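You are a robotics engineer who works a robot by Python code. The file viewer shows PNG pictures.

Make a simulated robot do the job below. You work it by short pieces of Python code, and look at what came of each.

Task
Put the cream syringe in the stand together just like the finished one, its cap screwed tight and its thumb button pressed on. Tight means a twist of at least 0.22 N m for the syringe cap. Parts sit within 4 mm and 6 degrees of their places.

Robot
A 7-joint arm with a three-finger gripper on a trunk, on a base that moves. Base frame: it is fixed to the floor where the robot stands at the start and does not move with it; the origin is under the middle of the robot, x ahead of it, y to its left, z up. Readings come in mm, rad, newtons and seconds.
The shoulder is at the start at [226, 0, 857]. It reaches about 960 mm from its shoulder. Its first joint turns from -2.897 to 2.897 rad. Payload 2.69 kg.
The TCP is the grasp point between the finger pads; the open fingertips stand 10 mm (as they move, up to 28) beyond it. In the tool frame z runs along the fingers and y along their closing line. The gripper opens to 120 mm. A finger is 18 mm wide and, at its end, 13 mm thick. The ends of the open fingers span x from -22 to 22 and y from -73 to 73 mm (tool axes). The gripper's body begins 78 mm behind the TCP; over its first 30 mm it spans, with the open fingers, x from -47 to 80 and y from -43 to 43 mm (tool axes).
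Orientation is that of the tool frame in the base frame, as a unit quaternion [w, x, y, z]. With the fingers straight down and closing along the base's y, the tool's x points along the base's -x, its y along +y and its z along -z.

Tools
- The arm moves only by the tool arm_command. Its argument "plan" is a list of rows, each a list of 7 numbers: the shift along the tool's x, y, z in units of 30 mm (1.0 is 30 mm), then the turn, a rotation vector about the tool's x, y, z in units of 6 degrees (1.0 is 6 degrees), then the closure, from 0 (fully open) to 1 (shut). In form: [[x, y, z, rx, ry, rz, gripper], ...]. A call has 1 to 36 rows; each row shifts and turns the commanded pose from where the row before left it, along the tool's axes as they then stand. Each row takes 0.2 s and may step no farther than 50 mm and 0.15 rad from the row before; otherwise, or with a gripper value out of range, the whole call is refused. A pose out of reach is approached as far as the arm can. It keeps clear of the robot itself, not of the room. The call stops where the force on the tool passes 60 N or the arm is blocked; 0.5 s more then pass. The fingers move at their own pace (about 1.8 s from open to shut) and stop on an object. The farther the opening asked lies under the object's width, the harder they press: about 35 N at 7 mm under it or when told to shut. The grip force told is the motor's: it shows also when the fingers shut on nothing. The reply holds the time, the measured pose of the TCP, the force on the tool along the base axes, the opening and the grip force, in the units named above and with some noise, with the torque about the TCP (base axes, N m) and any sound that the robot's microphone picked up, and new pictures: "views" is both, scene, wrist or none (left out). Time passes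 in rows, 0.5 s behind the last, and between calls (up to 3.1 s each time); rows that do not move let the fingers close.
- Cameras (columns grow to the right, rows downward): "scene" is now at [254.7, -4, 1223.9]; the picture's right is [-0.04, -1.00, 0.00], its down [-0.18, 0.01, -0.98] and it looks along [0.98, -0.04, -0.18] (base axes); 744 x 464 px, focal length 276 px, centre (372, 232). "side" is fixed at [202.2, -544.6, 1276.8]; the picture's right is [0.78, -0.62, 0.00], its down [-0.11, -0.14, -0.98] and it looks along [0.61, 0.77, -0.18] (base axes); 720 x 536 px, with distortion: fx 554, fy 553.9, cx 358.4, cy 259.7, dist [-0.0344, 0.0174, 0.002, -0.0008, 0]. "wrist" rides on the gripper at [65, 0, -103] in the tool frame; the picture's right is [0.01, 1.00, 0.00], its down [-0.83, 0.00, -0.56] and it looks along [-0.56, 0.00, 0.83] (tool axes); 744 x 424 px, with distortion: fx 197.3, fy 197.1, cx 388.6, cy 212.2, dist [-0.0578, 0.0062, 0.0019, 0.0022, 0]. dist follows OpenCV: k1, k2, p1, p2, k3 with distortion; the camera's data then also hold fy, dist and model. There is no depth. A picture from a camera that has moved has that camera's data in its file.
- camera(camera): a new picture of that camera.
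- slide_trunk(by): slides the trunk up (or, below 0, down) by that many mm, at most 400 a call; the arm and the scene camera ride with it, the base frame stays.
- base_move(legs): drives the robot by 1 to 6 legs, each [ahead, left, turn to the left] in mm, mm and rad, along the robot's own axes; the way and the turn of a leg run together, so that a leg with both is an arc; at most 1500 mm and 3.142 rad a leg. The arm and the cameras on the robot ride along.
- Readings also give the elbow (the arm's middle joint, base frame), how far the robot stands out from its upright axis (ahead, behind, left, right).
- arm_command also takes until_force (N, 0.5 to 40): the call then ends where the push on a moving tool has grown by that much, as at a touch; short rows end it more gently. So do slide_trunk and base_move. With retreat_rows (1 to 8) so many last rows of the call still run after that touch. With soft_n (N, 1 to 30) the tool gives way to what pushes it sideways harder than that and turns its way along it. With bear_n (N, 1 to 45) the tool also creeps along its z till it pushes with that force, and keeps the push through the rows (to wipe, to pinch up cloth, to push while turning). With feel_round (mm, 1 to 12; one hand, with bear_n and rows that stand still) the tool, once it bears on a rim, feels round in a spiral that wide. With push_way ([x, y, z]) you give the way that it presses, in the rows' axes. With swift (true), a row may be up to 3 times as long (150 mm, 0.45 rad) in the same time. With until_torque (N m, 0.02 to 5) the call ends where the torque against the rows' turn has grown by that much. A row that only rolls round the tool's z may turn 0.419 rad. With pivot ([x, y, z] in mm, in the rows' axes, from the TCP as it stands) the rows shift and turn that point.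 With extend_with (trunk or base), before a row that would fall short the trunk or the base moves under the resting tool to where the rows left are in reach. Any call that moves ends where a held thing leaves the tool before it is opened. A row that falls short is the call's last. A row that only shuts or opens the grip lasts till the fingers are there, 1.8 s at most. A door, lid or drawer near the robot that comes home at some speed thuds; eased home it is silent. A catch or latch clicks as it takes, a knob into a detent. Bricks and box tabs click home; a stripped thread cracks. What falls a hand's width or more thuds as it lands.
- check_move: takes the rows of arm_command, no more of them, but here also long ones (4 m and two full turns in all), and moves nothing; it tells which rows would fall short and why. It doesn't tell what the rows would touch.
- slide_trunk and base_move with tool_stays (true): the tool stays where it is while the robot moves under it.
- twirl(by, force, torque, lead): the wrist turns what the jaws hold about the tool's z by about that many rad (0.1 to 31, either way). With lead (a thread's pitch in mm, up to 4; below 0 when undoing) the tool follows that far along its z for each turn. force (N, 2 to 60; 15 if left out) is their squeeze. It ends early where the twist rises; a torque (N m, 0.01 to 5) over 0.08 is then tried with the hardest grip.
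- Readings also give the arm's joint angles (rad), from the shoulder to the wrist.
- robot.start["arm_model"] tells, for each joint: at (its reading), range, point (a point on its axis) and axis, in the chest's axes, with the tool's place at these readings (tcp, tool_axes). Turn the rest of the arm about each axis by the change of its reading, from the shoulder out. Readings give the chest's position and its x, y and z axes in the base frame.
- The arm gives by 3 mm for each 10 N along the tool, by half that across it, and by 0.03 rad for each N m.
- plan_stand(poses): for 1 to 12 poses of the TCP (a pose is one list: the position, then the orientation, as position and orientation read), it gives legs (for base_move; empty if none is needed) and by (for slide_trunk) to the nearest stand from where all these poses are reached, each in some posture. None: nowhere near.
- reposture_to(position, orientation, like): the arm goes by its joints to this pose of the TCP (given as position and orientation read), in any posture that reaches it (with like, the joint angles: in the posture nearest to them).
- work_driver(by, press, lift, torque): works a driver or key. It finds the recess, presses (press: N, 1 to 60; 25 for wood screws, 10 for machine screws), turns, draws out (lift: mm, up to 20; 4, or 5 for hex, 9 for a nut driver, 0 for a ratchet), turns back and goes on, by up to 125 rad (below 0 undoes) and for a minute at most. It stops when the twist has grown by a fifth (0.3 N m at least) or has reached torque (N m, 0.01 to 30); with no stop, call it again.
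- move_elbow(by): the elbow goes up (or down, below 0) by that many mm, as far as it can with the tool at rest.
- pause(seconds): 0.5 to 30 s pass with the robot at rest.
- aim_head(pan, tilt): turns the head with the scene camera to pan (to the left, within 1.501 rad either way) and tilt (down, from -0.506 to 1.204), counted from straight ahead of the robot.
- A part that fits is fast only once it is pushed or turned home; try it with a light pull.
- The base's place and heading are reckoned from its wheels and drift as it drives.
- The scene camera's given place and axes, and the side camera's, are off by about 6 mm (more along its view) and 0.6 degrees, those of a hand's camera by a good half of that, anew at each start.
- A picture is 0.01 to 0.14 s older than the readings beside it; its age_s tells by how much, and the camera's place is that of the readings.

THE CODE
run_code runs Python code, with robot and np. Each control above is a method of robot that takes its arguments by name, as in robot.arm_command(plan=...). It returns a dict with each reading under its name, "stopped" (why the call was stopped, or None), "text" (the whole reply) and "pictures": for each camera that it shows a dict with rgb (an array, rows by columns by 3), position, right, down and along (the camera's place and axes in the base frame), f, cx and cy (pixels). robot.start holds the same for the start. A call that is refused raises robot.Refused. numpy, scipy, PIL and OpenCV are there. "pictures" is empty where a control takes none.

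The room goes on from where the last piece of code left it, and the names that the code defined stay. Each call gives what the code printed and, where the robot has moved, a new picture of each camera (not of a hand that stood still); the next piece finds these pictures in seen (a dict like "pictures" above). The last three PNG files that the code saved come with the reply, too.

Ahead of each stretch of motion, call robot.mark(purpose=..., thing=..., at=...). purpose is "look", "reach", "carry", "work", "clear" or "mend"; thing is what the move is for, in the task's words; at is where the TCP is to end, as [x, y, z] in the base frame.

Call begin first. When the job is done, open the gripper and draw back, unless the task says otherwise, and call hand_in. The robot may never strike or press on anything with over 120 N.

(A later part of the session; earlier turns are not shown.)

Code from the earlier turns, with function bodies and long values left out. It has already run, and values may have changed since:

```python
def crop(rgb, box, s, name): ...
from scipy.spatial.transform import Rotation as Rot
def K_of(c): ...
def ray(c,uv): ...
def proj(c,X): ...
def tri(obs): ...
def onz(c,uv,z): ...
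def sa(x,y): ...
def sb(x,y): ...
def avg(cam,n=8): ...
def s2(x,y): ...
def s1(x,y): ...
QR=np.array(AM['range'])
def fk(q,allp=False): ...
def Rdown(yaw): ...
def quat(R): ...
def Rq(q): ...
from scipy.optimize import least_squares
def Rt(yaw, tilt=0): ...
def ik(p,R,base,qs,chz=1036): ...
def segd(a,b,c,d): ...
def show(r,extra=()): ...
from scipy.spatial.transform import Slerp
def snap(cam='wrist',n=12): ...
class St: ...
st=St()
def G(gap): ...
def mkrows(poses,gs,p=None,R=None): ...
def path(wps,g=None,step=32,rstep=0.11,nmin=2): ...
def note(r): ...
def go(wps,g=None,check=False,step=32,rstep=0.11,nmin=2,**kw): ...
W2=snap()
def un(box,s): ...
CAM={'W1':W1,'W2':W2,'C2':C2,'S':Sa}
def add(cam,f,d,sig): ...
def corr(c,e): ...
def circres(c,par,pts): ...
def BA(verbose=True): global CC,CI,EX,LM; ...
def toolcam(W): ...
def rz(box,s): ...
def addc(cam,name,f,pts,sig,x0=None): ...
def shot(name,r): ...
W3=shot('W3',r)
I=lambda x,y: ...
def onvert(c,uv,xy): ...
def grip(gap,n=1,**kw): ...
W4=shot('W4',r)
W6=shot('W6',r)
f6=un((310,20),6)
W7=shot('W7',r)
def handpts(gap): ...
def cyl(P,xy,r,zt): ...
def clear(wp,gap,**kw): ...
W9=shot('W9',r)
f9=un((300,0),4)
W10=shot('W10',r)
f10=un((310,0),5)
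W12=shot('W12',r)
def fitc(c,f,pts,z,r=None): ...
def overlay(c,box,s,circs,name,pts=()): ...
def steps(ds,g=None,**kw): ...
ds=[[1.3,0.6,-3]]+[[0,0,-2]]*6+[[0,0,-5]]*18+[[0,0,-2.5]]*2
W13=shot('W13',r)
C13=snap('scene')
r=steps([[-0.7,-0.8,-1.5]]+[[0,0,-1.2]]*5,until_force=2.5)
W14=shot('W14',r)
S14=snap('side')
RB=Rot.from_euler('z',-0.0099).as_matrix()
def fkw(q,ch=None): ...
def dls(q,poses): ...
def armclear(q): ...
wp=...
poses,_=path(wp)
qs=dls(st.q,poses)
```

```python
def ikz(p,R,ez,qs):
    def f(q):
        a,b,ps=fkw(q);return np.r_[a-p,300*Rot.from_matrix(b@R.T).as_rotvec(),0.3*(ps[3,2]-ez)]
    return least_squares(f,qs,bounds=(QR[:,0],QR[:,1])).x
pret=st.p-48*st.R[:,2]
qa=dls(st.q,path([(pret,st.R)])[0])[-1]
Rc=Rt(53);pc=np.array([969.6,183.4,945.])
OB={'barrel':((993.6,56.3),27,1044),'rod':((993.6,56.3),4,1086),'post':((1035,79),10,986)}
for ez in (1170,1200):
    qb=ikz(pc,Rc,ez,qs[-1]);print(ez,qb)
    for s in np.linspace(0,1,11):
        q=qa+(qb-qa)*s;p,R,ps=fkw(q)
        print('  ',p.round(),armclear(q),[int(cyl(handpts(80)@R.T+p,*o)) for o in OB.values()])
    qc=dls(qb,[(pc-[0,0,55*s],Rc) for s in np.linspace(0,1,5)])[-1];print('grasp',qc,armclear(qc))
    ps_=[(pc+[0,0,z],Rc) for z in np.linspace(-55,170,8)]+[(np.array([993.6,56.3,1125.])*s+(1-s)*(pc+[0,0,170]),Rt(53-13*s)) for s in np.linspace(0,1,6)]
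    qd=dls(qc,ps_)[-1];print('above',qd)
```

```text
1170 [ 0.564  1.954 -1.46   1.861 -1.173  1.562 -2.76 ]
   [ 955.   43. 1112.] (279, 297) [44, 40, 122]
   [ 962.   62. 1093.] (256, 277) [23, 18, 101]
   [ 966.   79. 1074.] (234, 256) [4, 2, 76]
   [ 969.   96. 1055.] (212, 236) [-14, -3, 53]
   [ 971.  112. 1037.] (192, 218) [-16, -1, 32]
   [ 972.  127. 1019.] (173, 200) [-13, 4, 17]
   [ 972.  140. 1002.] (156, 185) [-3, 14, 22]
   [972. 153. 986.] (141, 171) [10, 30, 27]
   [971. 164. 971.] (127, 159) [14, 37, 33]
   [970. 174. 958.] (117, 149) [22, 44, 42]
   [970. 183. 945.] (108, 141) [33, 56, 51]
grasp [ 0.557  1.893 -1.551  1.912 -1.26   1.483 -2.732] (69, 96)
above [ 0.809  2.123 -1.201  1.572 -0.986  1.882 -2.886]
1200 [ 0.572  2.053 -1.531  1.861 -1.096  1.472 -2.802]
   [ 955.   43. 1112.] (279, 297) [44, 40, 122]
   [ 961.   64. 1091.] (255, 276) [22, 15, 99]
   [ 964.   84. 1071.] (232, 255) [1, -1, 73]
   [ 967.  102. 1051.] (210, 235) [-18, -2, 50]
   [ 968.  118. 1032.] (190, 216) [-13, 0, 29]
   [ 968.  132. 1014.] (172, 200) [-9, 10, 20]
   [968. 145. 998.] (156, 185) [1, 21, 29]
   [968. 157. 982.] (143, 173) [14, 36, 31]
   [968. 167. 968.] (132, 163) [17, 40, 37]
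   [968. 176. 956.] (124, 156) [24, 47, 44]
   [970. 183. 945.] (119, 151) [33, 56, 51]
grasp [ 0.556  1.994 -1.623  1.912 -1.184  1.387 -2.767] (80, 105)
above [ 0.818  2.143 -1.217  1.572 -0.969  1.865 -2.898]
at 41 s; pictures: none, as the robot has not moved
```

```python
pc=np.array([969.6,183.4,958.])
wp=[(st.p+np.array([-26,-9,34.]),st.R),(np.array([945,115,1105.]),Rt(33,28)),(np.array([962,178,1030.]),Rt(50,6)),(pc,Rc)]
clear(wp,80);go(wp,check=True)
qs=dls(st.q,path(wp)[0]);print([armclear(q)[0] for q in qs],qs[-1])
```

```text
barrel [21, 37, 44, 42, 39, 35, 31, 26, 32, 38, 43, 47, 40, 33, 33]
rod [35, 37, 36, 23, 8, 8, 24, 30, 41, 52, 55, 52, 54, 55, 56]
post [93, 113, 121, 120, 113, 106, 100, 90, 79, 69, 62, 60, 54, 51, 51]
15 every row is in reach
[249, 269, 276, 276, 271, 262, 250, 233, 211, 188, 165, 147, 128, 111, 99] [ 0.534  1.815 -1.331  1.846 -1.268  1.728 -2.712]
at 41 s; pictures: scene, wrist, side
```

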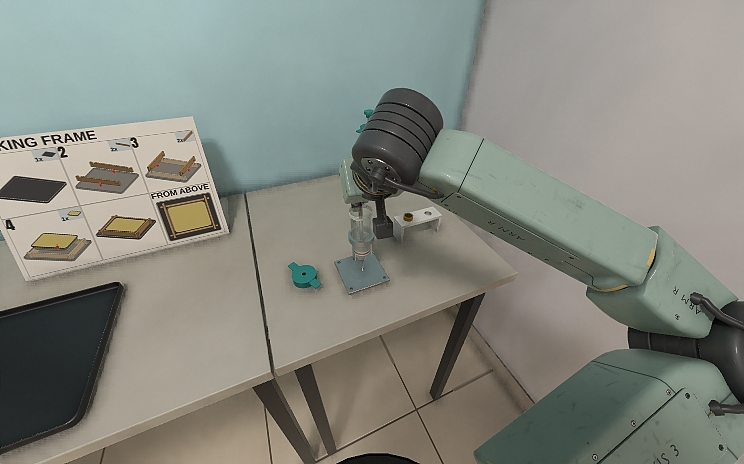

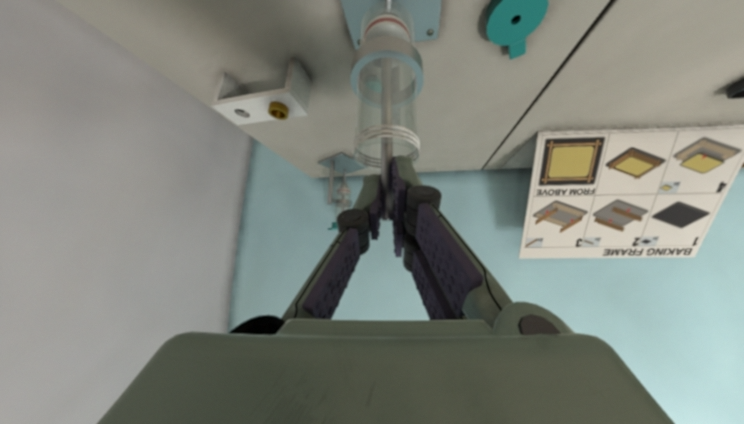

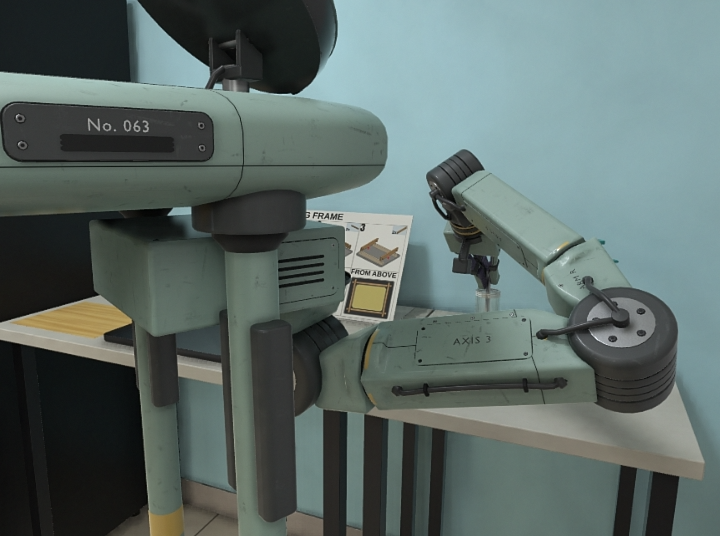

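```python
robot.mark(purpose='clear',thing='plunger in the barrel',at=[955,44,1122])
r=grip(22)
W15=shot('W15',r);S15=snap('side')
crop(W15['rgb'],(310,0,470,270),5,'c.png')
wp=[(st.p+np.array([-33,-11,44.]),st.R),(np.array([941,115,1120.]),Rt(33,28)),(np.array([961,180,1035.]),Rt(50,6)),(pc,Rc)]
clear(wp,76)
robot.mark(purpose='reach',thing='syringe cap',at=[970,183,890])
r=go(wp,g=G(76))
W16=shot('W16',r);C16=snap('scene');S16=snap('side')
crop(W16['rgb'],(280,70,500,270),5,'a.png')
crop(C16['rgb'],(240,150,420,310),7,'b.png')
print(armclear(st.q))
```

```text
{'stopped': None, 'time_s': 41.2, 'position': [986.1, 54.6, 1079.1], 'orientation': [0.379, -0.159, 0.909, 0.065], 'wrist_force': [0.9, -2.0, 1.1], 'torque': [0.01, -0.05, -0.03], 'finger_gap': 21.8, 'finger_force': 0.0, 'joint angles': [1.119, 1.688, -0.913, 2.313, -1.648, 1.468, -2.248], 'chest position': [446.0, -4.0, 1031.8], 'elbow': [725.5, -310.9, 1094.8]}
{'mean force': [0.19, -0.57, 0.51], "joints allow a turn about the tool's z of": [5.236, -0.698]}
meas-cmd [-1.  -0.2  0.9] deg [-0.04 -0.27 -0.21]
barrel [20, 39, 52, 54, 51, 50, 47, 41, 39, 46, 47, 49, 41, 33, 33]
rod [33, 36, 42, 35, 22, 16, 27, 41, 46, 58, 59, 54, 54, 55, 56]
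post [94, 116, 130, 133, 127, 121, 117, 107, 92, 78, 68, 63, 56, 53, 53]
{'stopped': None, 'time_s': 45.3, 'position': [970.0, 184.3, 958.9], 'orientation': [0.0, -0.447, 0.895, 0.0], 'wrist_force': [0.3, -0.1, 0.3], 'torque': [0.02, 0.0, -0.01], 'finger_gap': 75.5, 'finger_force': 0.1, 'joint angles': [0.532, 1.812, -1.325, 1.847, -1.271, 1.733, -2.71], 'chest position': [446.1, -3.7, 1031.7], 'elbow': [862.6, -153.7, 1127.2]}
{"joints allow a turn about the tool's z of": [5.76, -0.349]}
meas-cmd [0.4 0.9 0.9] deg [ 0.   -0.    0.08]
(99, 131)
at 45 s; pictures: scene, wrist, side, c.png, a.png, b.png
```

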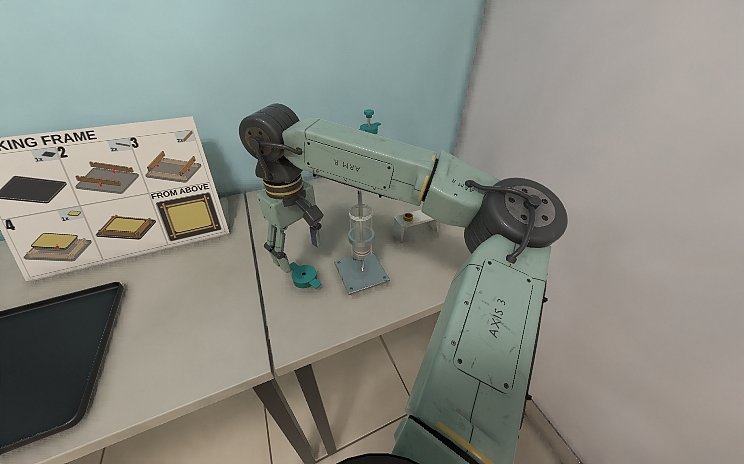

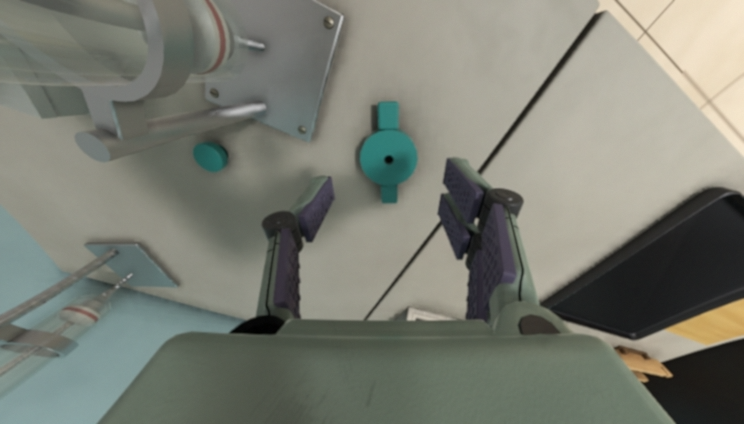

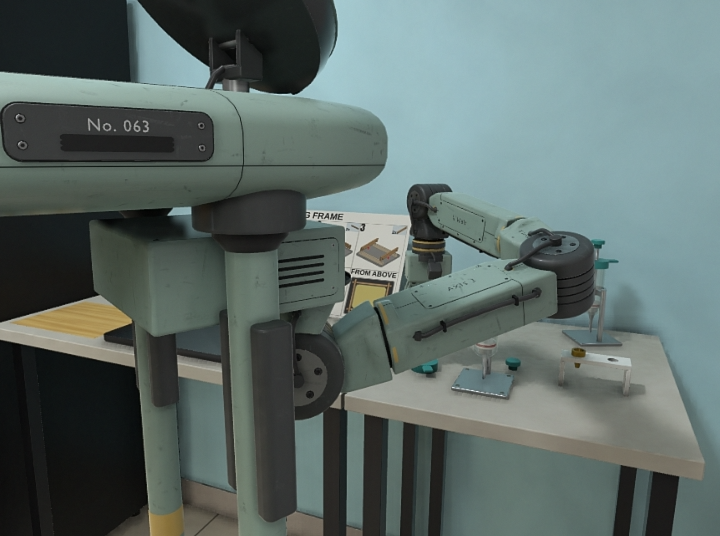

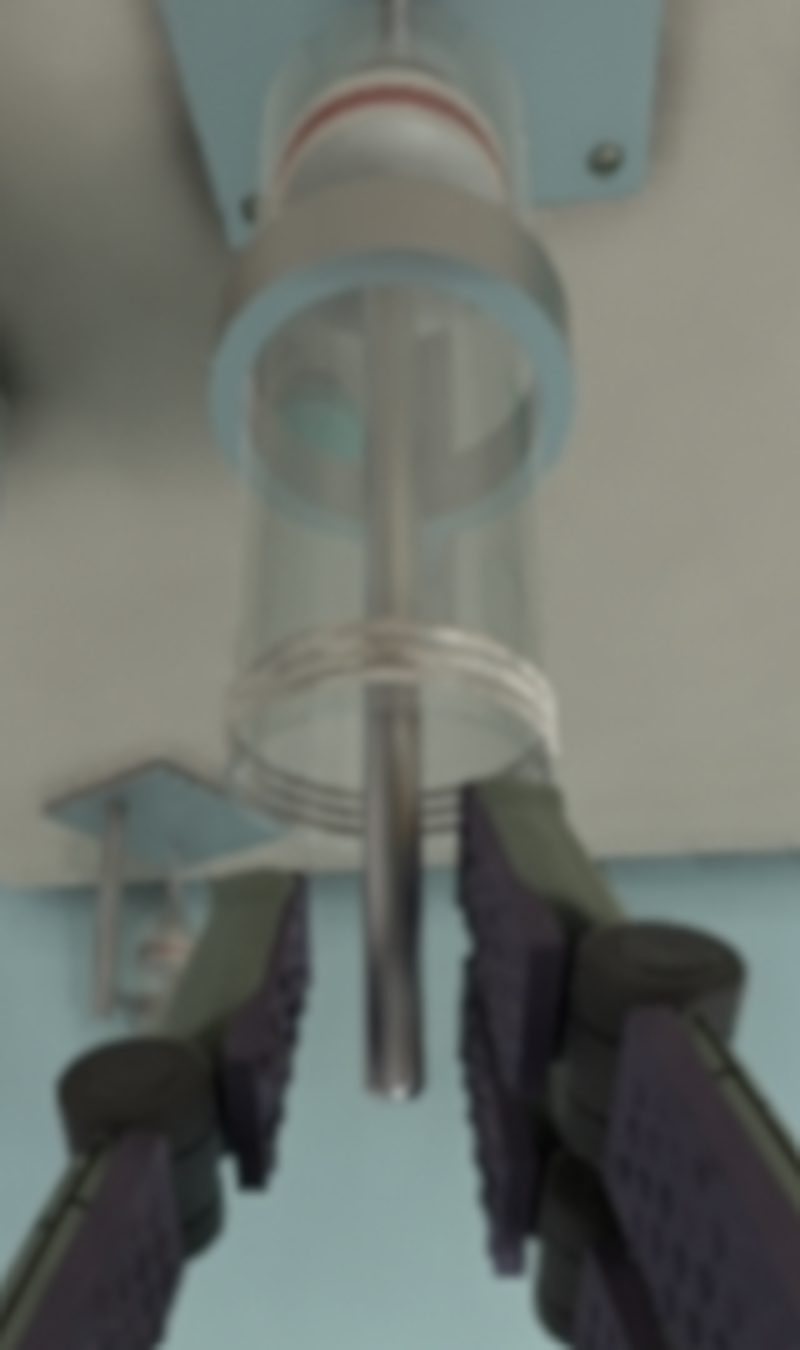

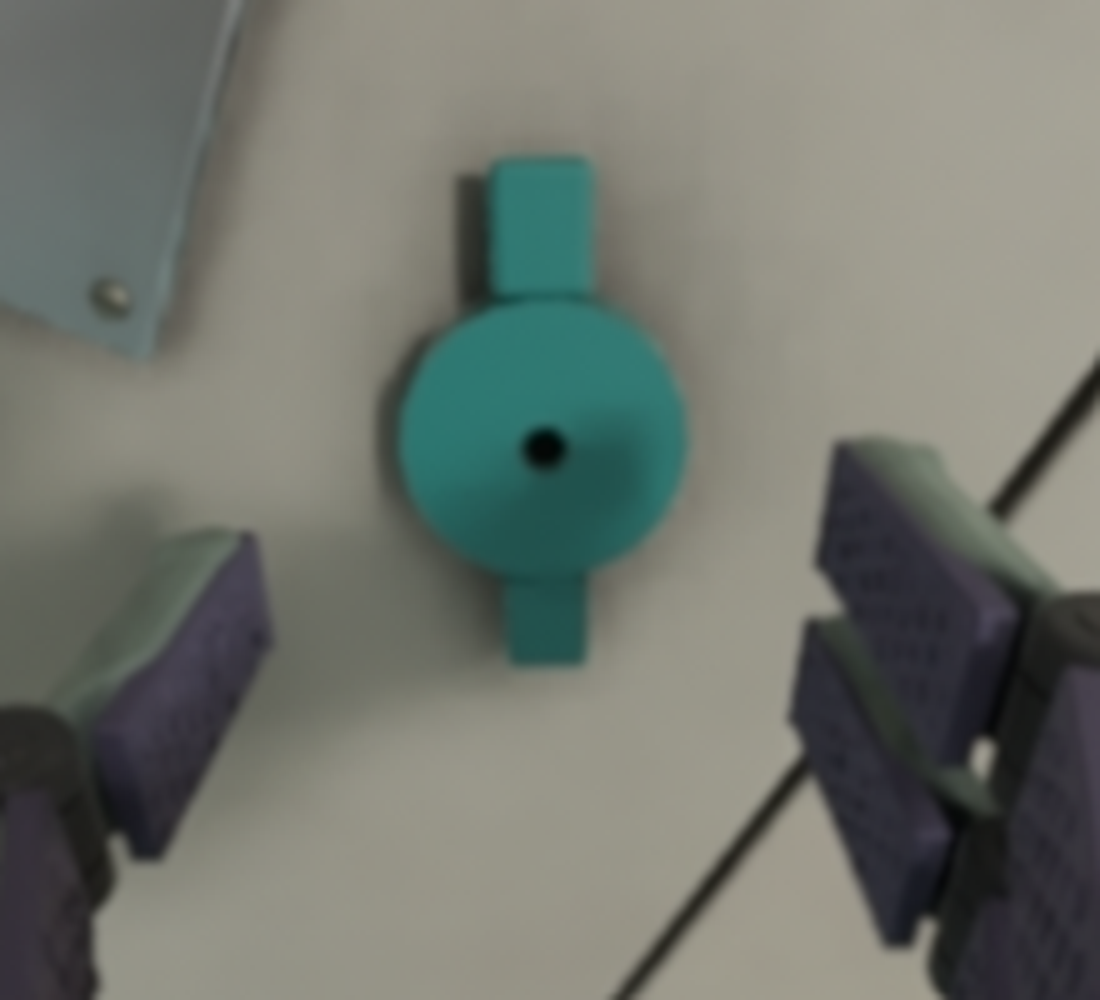

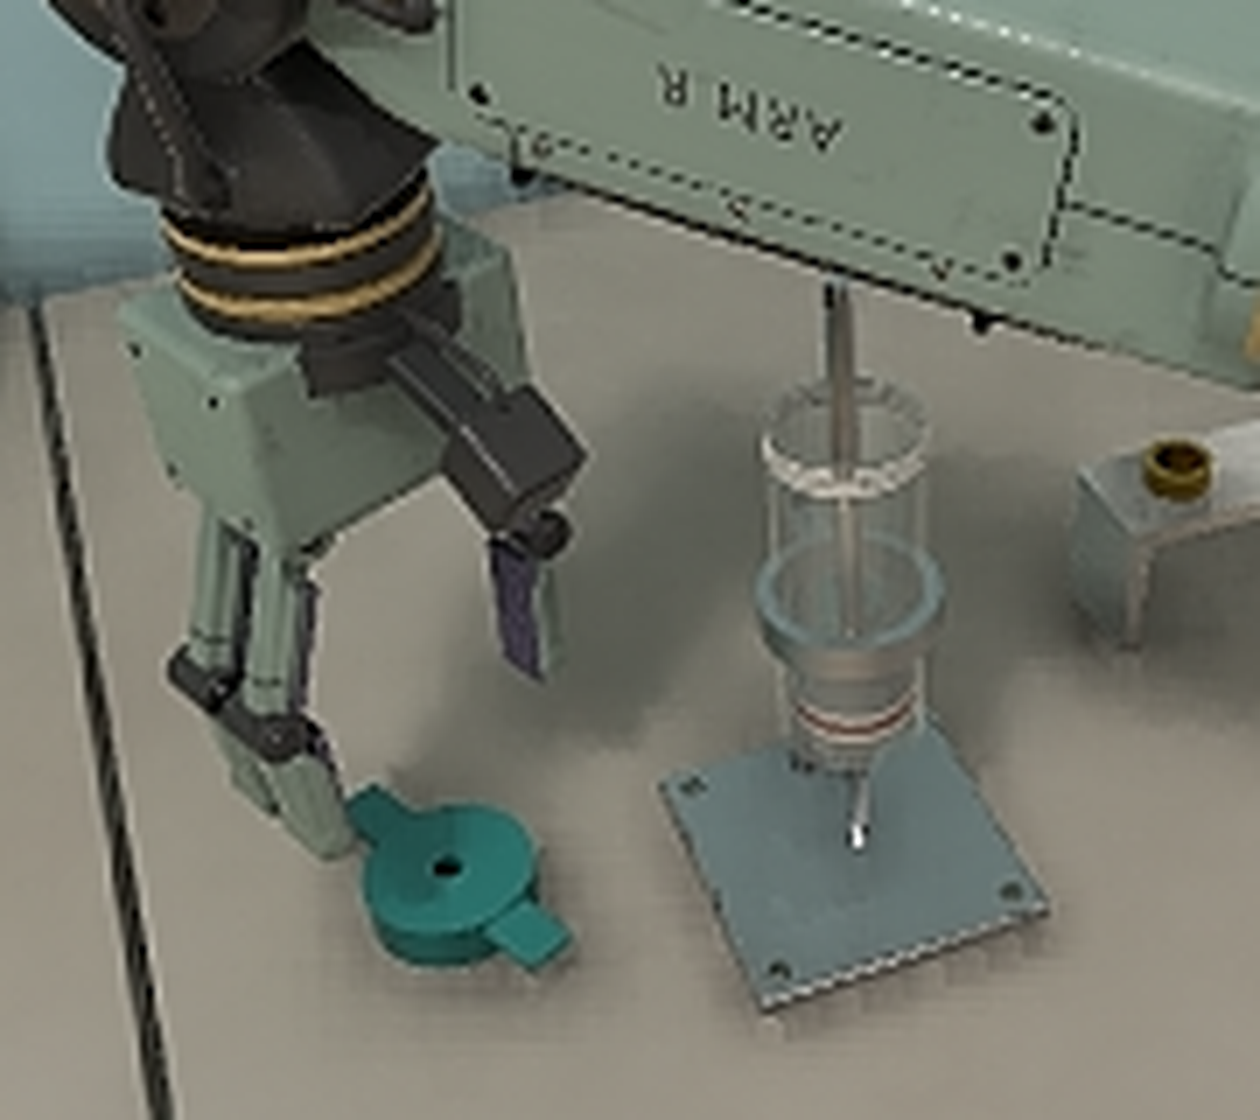

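```python
f16=un((280,70),5)
add('W16',f16,{'cap':(544,448),'s4':(110,298),'wA':(592,157),'wB':(491,159),'wC':(510,665),'wD':(585,665)},0.4)
add('W16',I,{'s1':(329,22.5),'s3':(214,93),'button':(208.5,157.5)},0.8)
addc('W16','capc',f16,[(398,440),(688,440),(440,335),(645,335),(445,540),(643,540)],0.4,[969.6,183.4,878.6,27])
addc('W7','capc',f6,[(533,20),(826,20),(668,198),(590,165),(760,160)],0.4)
addc('W9','capc',f9,[(1398,210),(1102,340),(1140,365),(1300,318),(1360,183),(1160,262)],0.4)
addc('W15','ring',f10,[(211,400),(574,400),(392,250),(262,298),(522,298),(245,487),(545,478)],0.4)
addc('W13','ring',f10,[(201,365),(563,365),(382,209),(252,260),(512,260),(235,452),(535,443)],0.4)
add('W15',f10,{'s4':(604,158)},0.4);add('W13',f10,{'s4':(596,140)},0.4)
for k in ('W12','W14'): CAM.pop(k)
BA()
print(st.mR.T@(LM['cap']-st.mp))
r=robot.move_elbow(by=85);note(r)
qc=dls(st.q,[(pc-[0,0,68*s],Rc) for s in np.linspace(0,1,5)])[-1];print('grasp',qc,armclear(qc))
W17=shot('W17',r)
crop(W17['rgb'],(280,70,500,270),5,'a.png')
```

```text
W1 rms 0.26 []
W2 rms 0.37 []
  circ W2 mouth 0.5
C2 rms 0.39 [('FR', array([-1. , -1.1])), ('FL', array([ 0.4, -1. ]))]
  circ C2 mouth 0.18
  circ C2 ring 0.24
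  circ C2 pis 0.25
S rms 0.26 []
  circ S mouth 0.41
  circ S ring 0.53
  circ S pis 0.29
W3 rms 0.16 []
W4 rms 0.15 []
W6 rms 0.27 []
  circ W6 mouth 0.7
W7 rms 0.47 [('rod', array([0.3, 1.6]))]
  circ W7 mouth 0.5
  circ W7 pis 0.21
  circ W7 capc 0.32
W9 rms 0.21 []
  circ W9 ring 0.93
  circ W9 pis 0.17
  circ W9 capc 0.42
W10 rms 0.31 []
  circ W10 pis 0.25
W13 rms 0.16 []
  circ W13 ring 0.29
W15 rms 0.26 []
  circ W15 ring 0.25
W16 rms 0.43 [('s3', array([ 0.1, -1.1]))]
  circ W16 capc 0.22
w [ 0.91 -0.45  2.75 -0.47  0.11 -0.  ] [0.63 0.88 0.72 0.11 0.1  0.1 ]
c [-0.11 -4.01  5.21 -0.18  0.93 -0.08] [2.04 2.23 1.93 0.2  0.19 0.16]
s [ 1.07 -4.15  2.66 -0.47  0.53 -0.56] [3.77 4.37 3.04 0.23 0.22 0.17]
FA3 [1173.7  -68.7  960.6] [0.8 0.7 1.3]
FB3 [1193.4 -106.8  961.2] [0.9 0.8 1.2]
FL [766.3 185.5 857.7] [1.7 1.5 2.3]
FR [1030.8 -308.6  860.5] [1.1 1.3 1.4]
button [1110.    72.8  878.6] [0.7 0.7 1.1]
cap [969.6 183.4 878.4] [0.5 0.7 1.2]
gold [1139.9  -47.1  928.5] [0.6 0.6 1. ]
noztop [993.8  56.  937. ] [0.8 0.9 1.2]
p1 [932.6  78.  867.8] [0.6 0.6 1.3]
p2 [981.5  -7.9 867.7] [2.3 1.3 1.7]
p4 [1022.4  126.2  867.7] [0.6 0.7 1.3]
piston [1047.   -30.7  875.4] [1.  0.8 1.3]
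r1 [1106.6  -31.5  918. ] [0.6 0.6 1. ]
r2 [1162.8 -136.   919.4] [0.7 0.8 1.1]
r3 [1202.1 -115.9  918.8] [0.9 0.8 1.2]
r4 [1145.2  -10.7  918.3] [0.7 0.6 1. ]
rod [1047.6  -30.3 1009.2] [0.6 0.6 1. ]
s1 [943.8  74.5 870.3] [0.5 0.6 1.2]
s2 [981.8   4.7 869.9] [1.5 1.  1.5]
s3 [1056.1   43.7  869.8] [0.7 0.6 1.1]
s4 [1017.9  114.   870.7] [0.5 0.6 1.2]
silver [1168.1  -99.7  929.1] [0.7 0.8 1.2]
wA [934.4 148.  875.8] [0.5 0.6 1.3]
wB [948.  138.9 876.3] [0.5 0.6 1.4]
wC [1004.7  218.8  876.7] [0.6 0.9 1.3]
wD [992.1 228.7 875.9] [0.6 1.  1.3]
capc [970.  183.  878.5  27.6] [0.5 0.7 1.1 0.2]
mouth [ 993.    56.9 1043.4   20.9] [0.5 0.6 1.1 0.2]
pis [1047.1  -31.1  873.4   18.8] [0.6 0.5 1.1 0.1]
ring [994.5  56.6 984.1  26.8] [0.7 0.6 1.  0.1]
[ 0.95  -0.152 80.516]
{'stopped': None, 'time_s': 46.3, 'position': [969.8, 184.3, 958.8], 'orientation': [0.0, -0.447, 0.895, -0.002], 'wrist_force': [0.3, -0.3, 0.1], 'torque': [0.01, 0.01, 0.0], 'finger_gap': 75.5, 'finger_force': 0.1, 'joint angles': [0.574, 2.068, -1.506, 1.847, -1.079, 1.494, -2.81], 'chest position': [445.9, -3.7, 1031.4], 'elbow': [829.9, -147.7, 1205.0]}
meas-cmd [0.2 0.9 0.8] deg [-0.21 -0.1   0.08]
grasp [ 0.556  1.993 -1.621  1.912 -1.184  1.389 -2.767] (79, 105)
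at 46 s; pictures: scene, wrist, side, a.png
```

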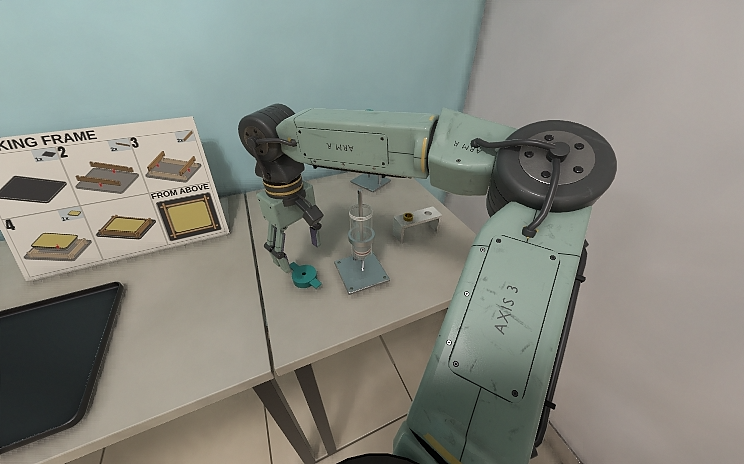

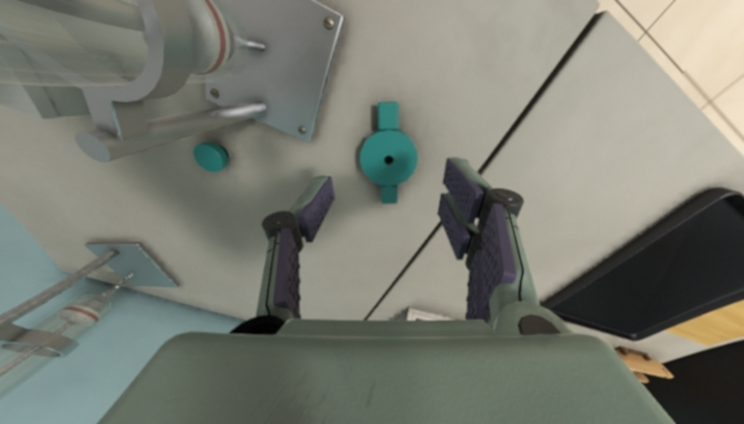

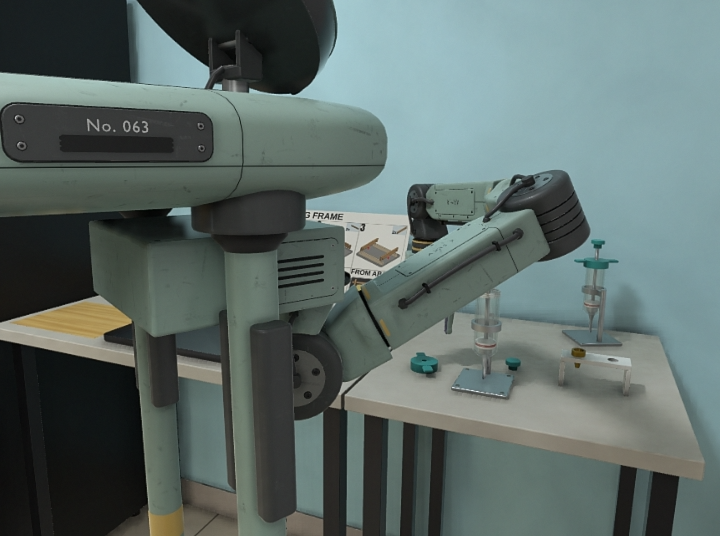

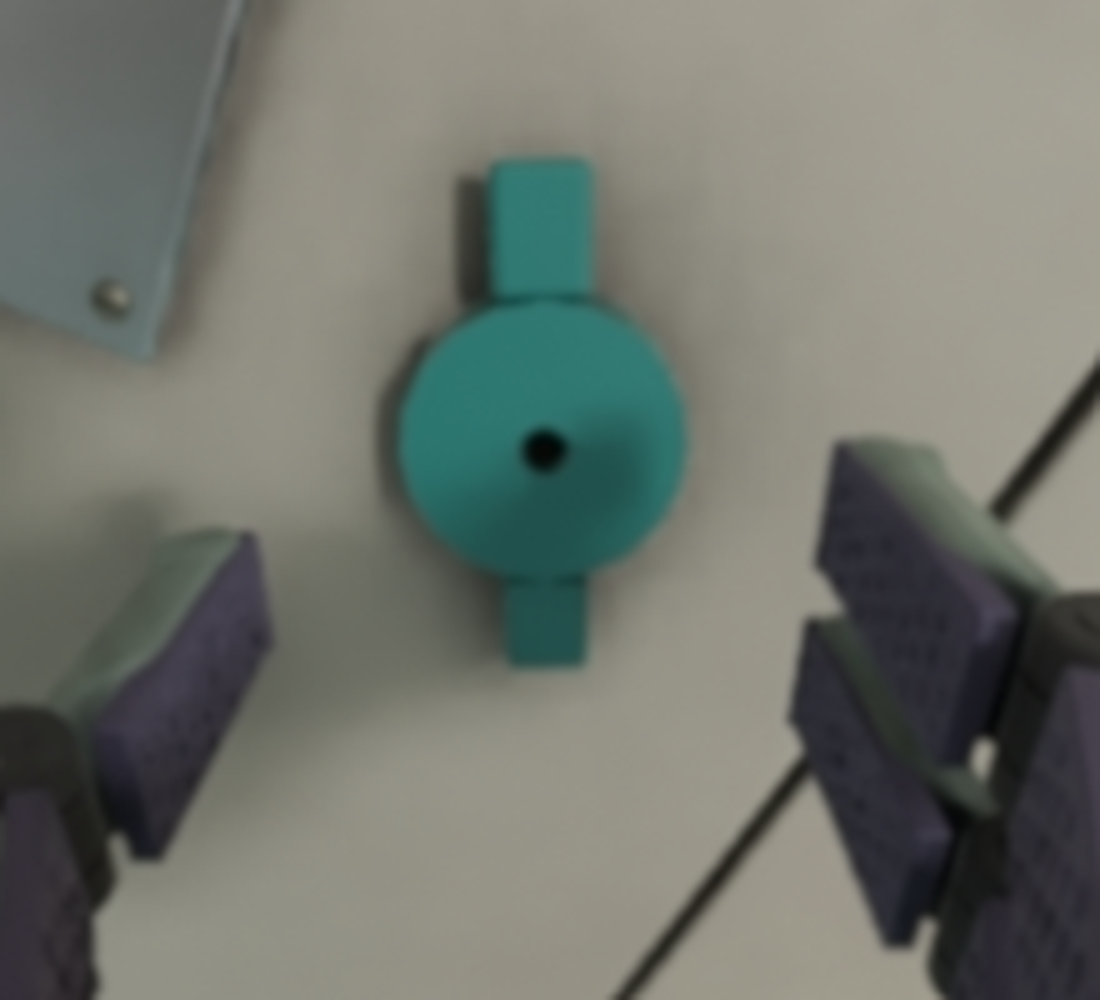

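```python
CAM.pop('W17');C17=snap('scene');S17=snap('side')
r=go([(np.array([969.6,182.9,889.5]),Rc)],g=G(68),step=16)
W18=shot('W18',r);C18=snap('scene');S18=snap('side')
crop(W18['rgb'],(280,70,500,270),5,'a.png')
crop(S18['rgb'],(390,300,520,400),8,'b.png')
print(armclear(st.q),st.mR.T@(LM['cap']-st.mp))
```

```text
{'stopped': None, 'time_s': 47.9, 'position': [968.6, 182.2, 892.1], 'orientation': [0.0, -0.447, 0.895, -0.002], 'wrist_force': [0.1, 0.0, -0.2], 'torque': [-0.02, -0.06, 0.0], 'finger_gap': 67.6, 'finger_force': 0.0, 'joint angles': [0.557, 1.82, -1.497, 1.918, -1.314, 1.553, -2.71], 'chest position': [447.4, -3.5, 1032.2], 'elbow': [859.1, -164.9, 1121.7]}
{"joints allow a turn about the tool's z of": [5.76, -0.349]}
meas-cmd [-1.  -0.7  2.6] deg [-0.21 -0.1   0.08]
(62, 88) [-1.594  0.039 13.713]
at 48 s; pictures: scene, wrist, side, a.png, b.png
```

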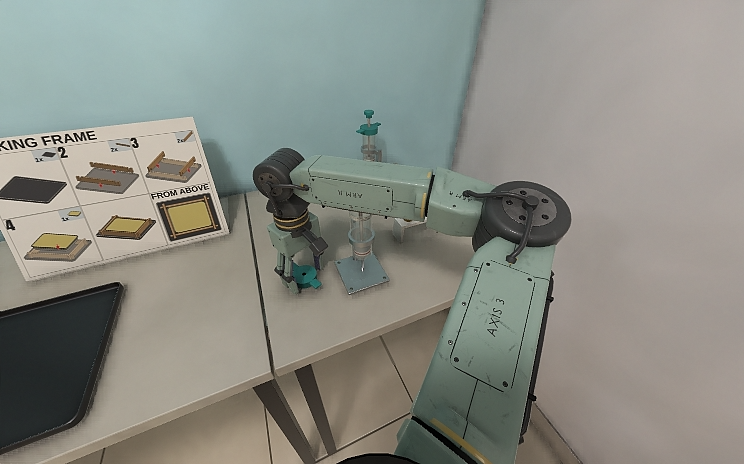

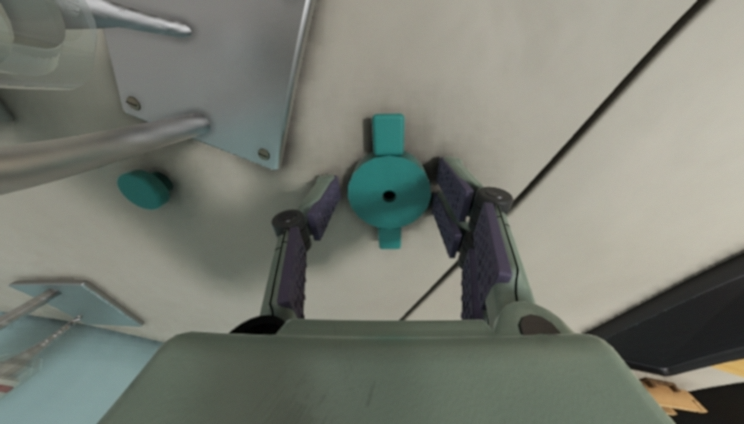

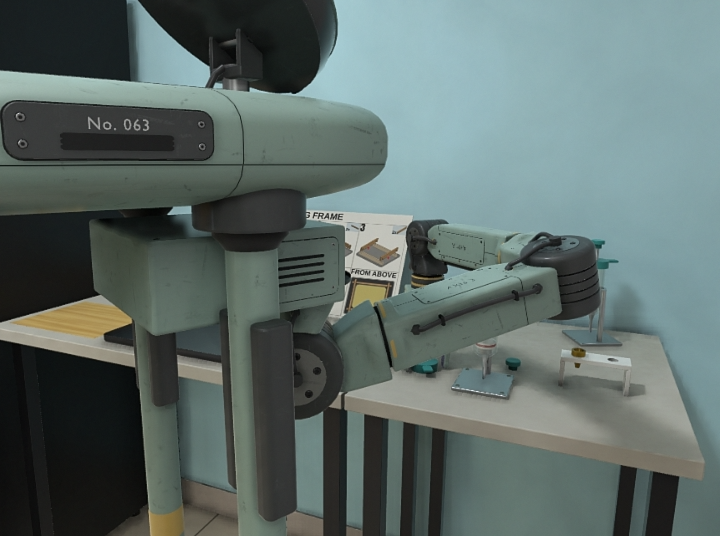

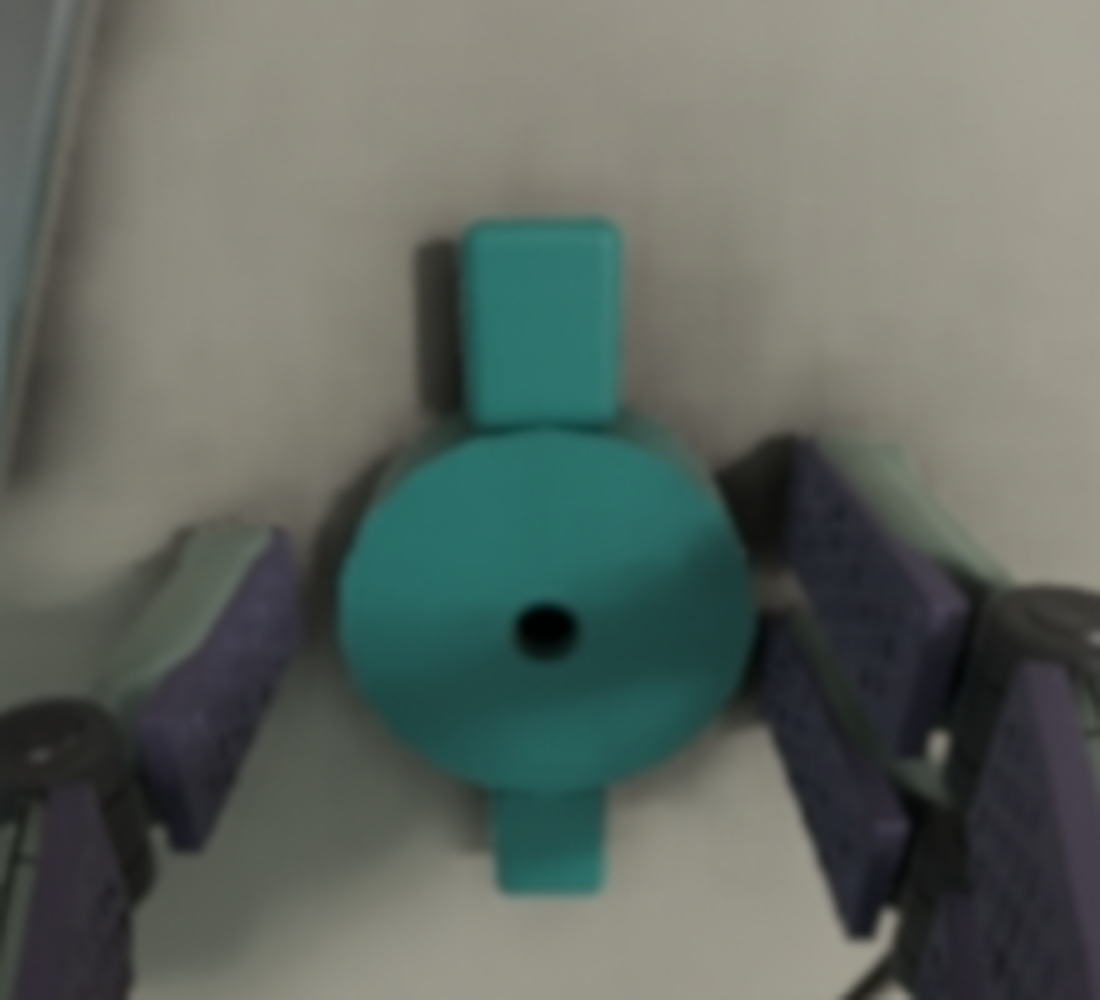

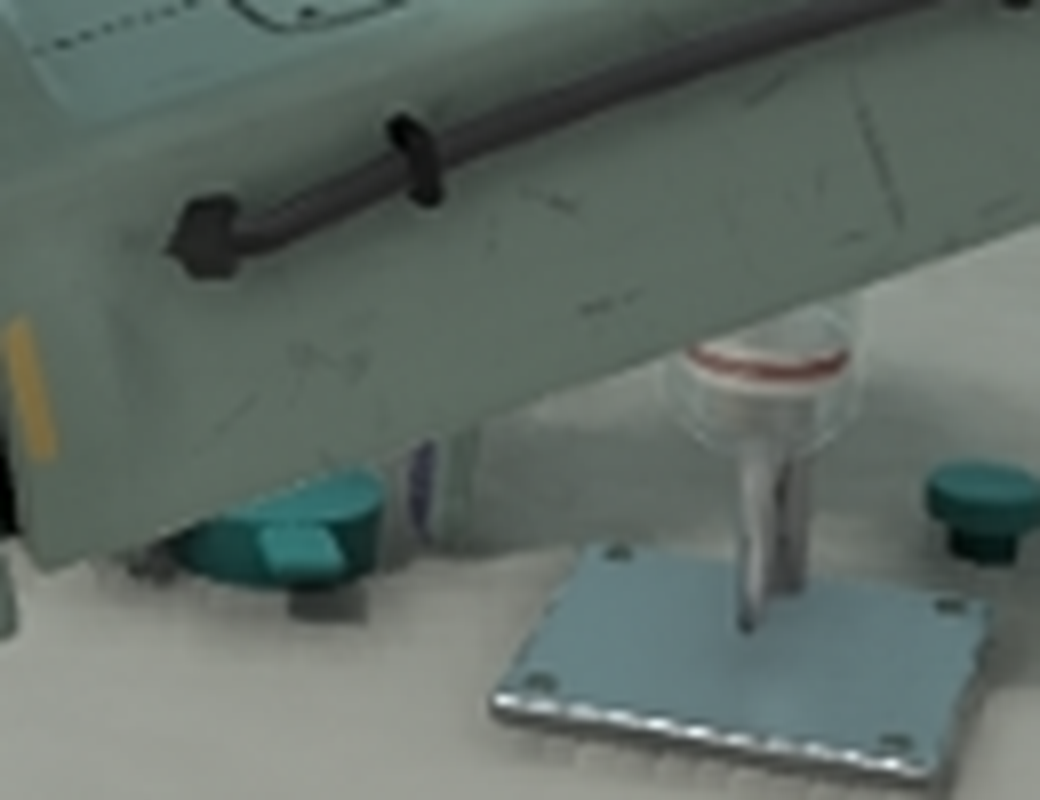

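```python
Ws=[W2,W3,W4,W6,W7,W9,W10,W12,W13,W14,W15,W16,W17,W18]
tcs=[toolcam(W) for W in Ws]
TC=dict(W2)
for k in ('position','right','down','along'): TC[k]=np.mean([t[k] for t in tcs],0)
print(TC['position'],np.std([t['position'] for t in tcs],0))
add('W18',f16,{'cap':(546,631)},0.3)
add('W18',I,{'s4':(263.5,153.5),'s3':(133.5,103)},0.8)
addc('W18','capc',f16,[(338,612),(757,612),(547,429),(400,485),(693,485),(420,745),(672,745)],0.4)
BA(False);print(EX['w'],LM['cap'],CI)
TCc=corr(TC,EX['w'])
def tcp_from(name):
    c=CC[name];A=np.stack([c['right'],c['down'],c['along']],1);B=np.stack([TCc['right'],TCc['down'],TCc['along']],1)
    R=A@B.T;return c['position']-R@TCc['position'],R
p_,R_=tcp_from('W18');print(p_,fkw(st.q)[0],st.mp,R_.T@(LM['cap']-p_))
for z in (11,12,13,14): print(onz(TCc,f16(546,631),z))
print('held nozzle',onz(TCc,f6(466,1014),20.5))
```

```text
[  64.27    -0.754 -103.215] [0.868 0.855 0.907]
[ 0.74  -0.694  2.578 -0.516  0.149 -0.002] [969.525 183.485 878.138] {'capc': array([969.879, 183.349, 877.777,  27.515]), 'mouth': array([ 992.853,   56.937, 1043.268,   20.95 ]), 'pis': array([1047.116,  -31.079,  873.203,   18.789]), 'ring': array([994.471,  56.559, 983.855,  26.781])}
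[969.283 181.7   892.067] [970.021 183.077 891.159] [968.6 182.2 892.1] [-1.562  0.927 13.927]
[ 0.085  0.748 11.   ]
[-0.482  0.754 12.   ]
[-1.049  0.761 13.   ]
[-1.616  0.768 14.   ]
held nozzle [ 0.398 -0.297 20.5  ]
at 48 s; pictures: none, as the robot has not moved
```

```python
d=st.R@np.array([-1.6,1.0,2.2])
rows=mkrows([(st.p+d,st.R)],[G(64)])+[[0,0,0,0,0,0,G(62)],[0,0,0,0,0,0,1.0]]
r=robot.arm_command(plan=rows);st.p=st.p+d;st.g=1.0;note(r)
W19=shot('W19',r);CAM.pop('W19')
crop(W19['rgb'],(280,70,500,270),5,'a.png')
print(armclear(st.q))
wp=[(st.p+[0,0,60],Rc),(np.array([972,172,1070.]),Rt(48)),(np.array([981,120,1128.]),Rt(44)),(np.array([993.8,56.6,1127.]),Rt(40))]
go(wp,check=True,step=26)
```

```text
{'stopped': None, 'time_s': 49.4, 'position': [969.5, 184.2, 888.3], 'orientation': [0.0, -0.447, 0.895, -0.002], 'wrist_force': [0.5, 0.2, 0.3], 'torque': [-0.03, -0.01, 0.01], 'finger_gap': 54.2, 'finger_force': 33.7, 'joint angles': [0.552, 1.819, -1.503, 1.916, -1.319, 1.548, -2.709], 'chest position': [447.3, -3.5, 1032.2], 'elbow': [859.0, -162.8, 1122.9]}
{'mean force': [-0.38, -0.24, 0.29], "joints allow a turn about the tool's z of": [5.76, -0.349]}
meas-cmd [-0.3 -0.6  1. ] deg [-0.21 -0.1   0.08]
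(61, 87)
16 every row is in reach
at 49 s; pictures: scene, wrist, side, a.png
```

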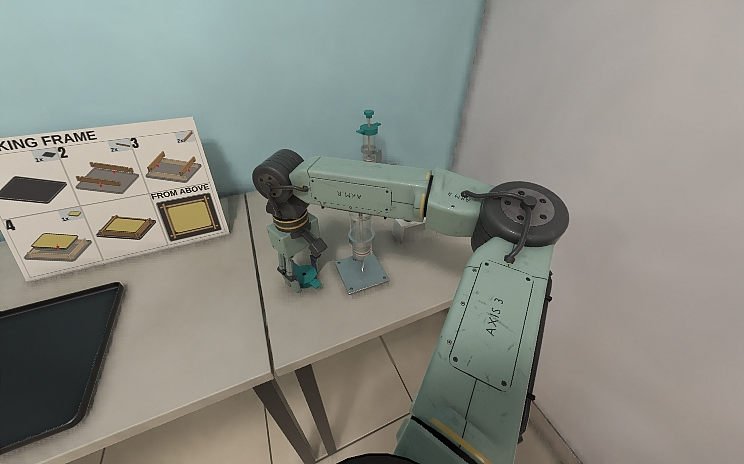

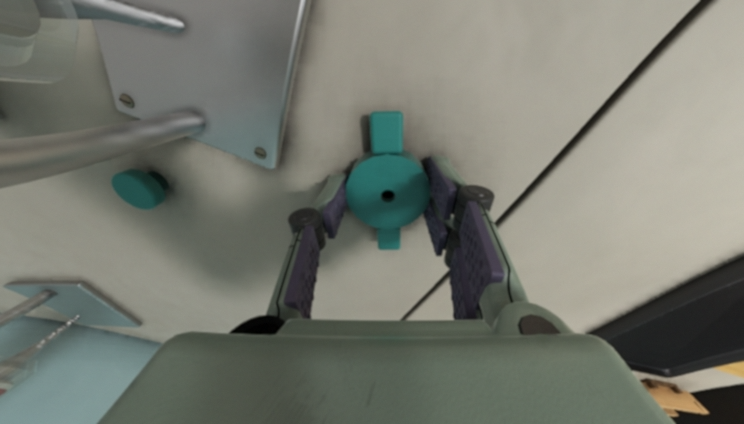

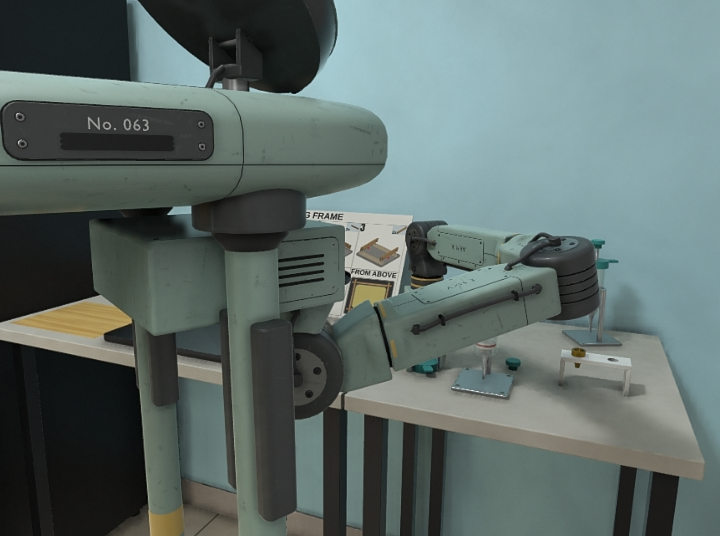

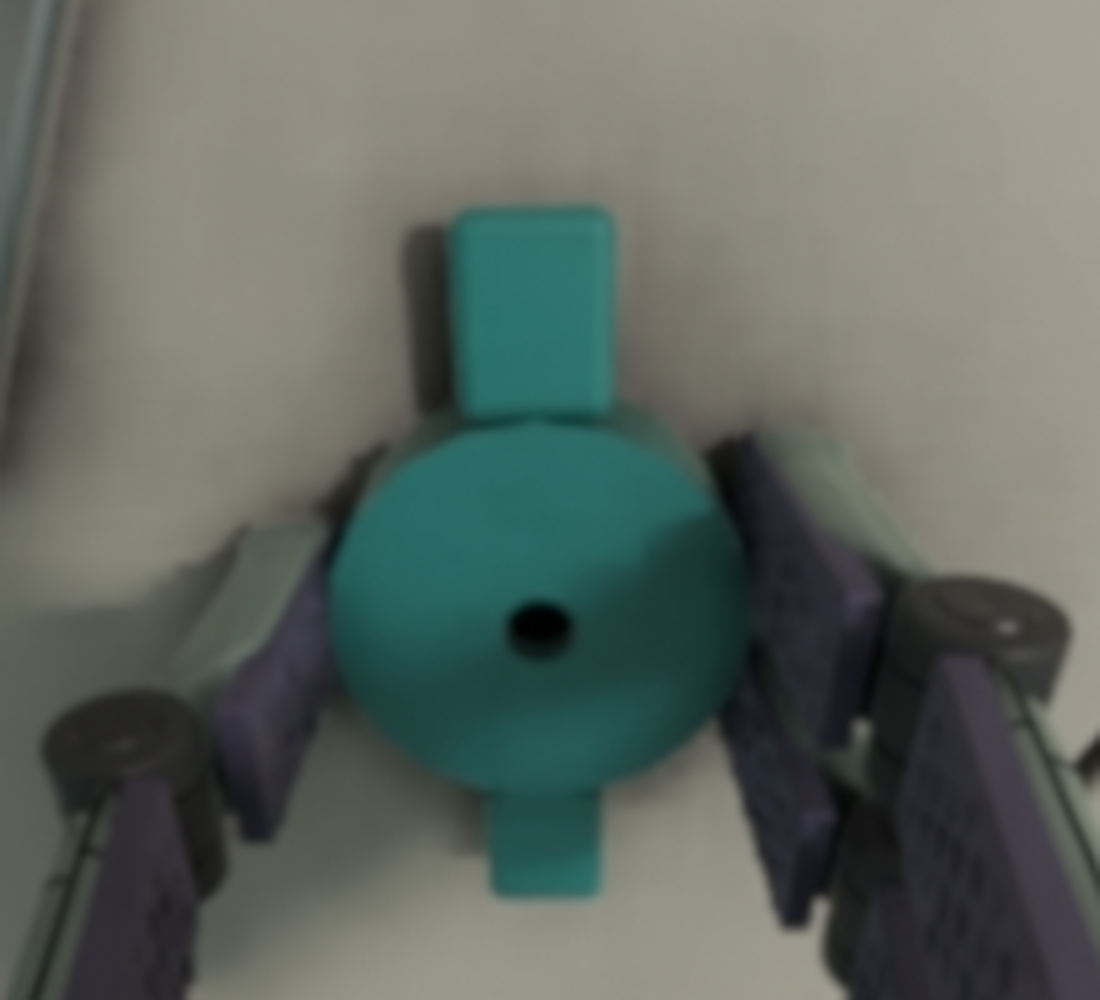

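```python
robot.mark(purpose='carry',thing='syringe cap over the rod onto the barrel',at=[994,57,1064])
wp=[(st.p+[0,0,60],Rc),(np.array([972,170,1070.]),Rt(46)),(np.array([984,98,1127.]),Rt(40))]
r=go(wp,step=26)
W20=shot('W20',r);C20=snap('scene');S20=snap('side')
crop(W20['rgb'],(250,70,450,250),6,'a.png')
crop(C20['rgb'],(310,140,400,270),9,'b.png')
crop(S15['rgb'],(440,240,540,320),10,'c.png')
```

```text
{'stopped': None, 'time_s': 52.7, 'position': [985.0, 96.3, 1128.8], 'orientation': [0.002, -0.344, 0.939, 0.0], 'wrist_force': [-0.4, -0.7, -1.2], 'torque': [0.04, -0.02, 0.0], 'finger_gap': 54.2, 'finger_force': 33.0, 'joint angles': [0.672, 2.03, -1.112, 1.573, -1.066, 1.974, -2.738], 'chest position': [447.4, -3.5, 1032.0], 'elbow': [812.1, -177.3, 1204.2]}
{"joints allow a turn about the tool's z of": [5.76, -0.175]}
meas-cmd [ 1.  -1.7  1.8] deg [ 0.08 -0.22  0.24]
at 53 s; pictures: scene, wrist, side, a.png, b.png, c.png
```

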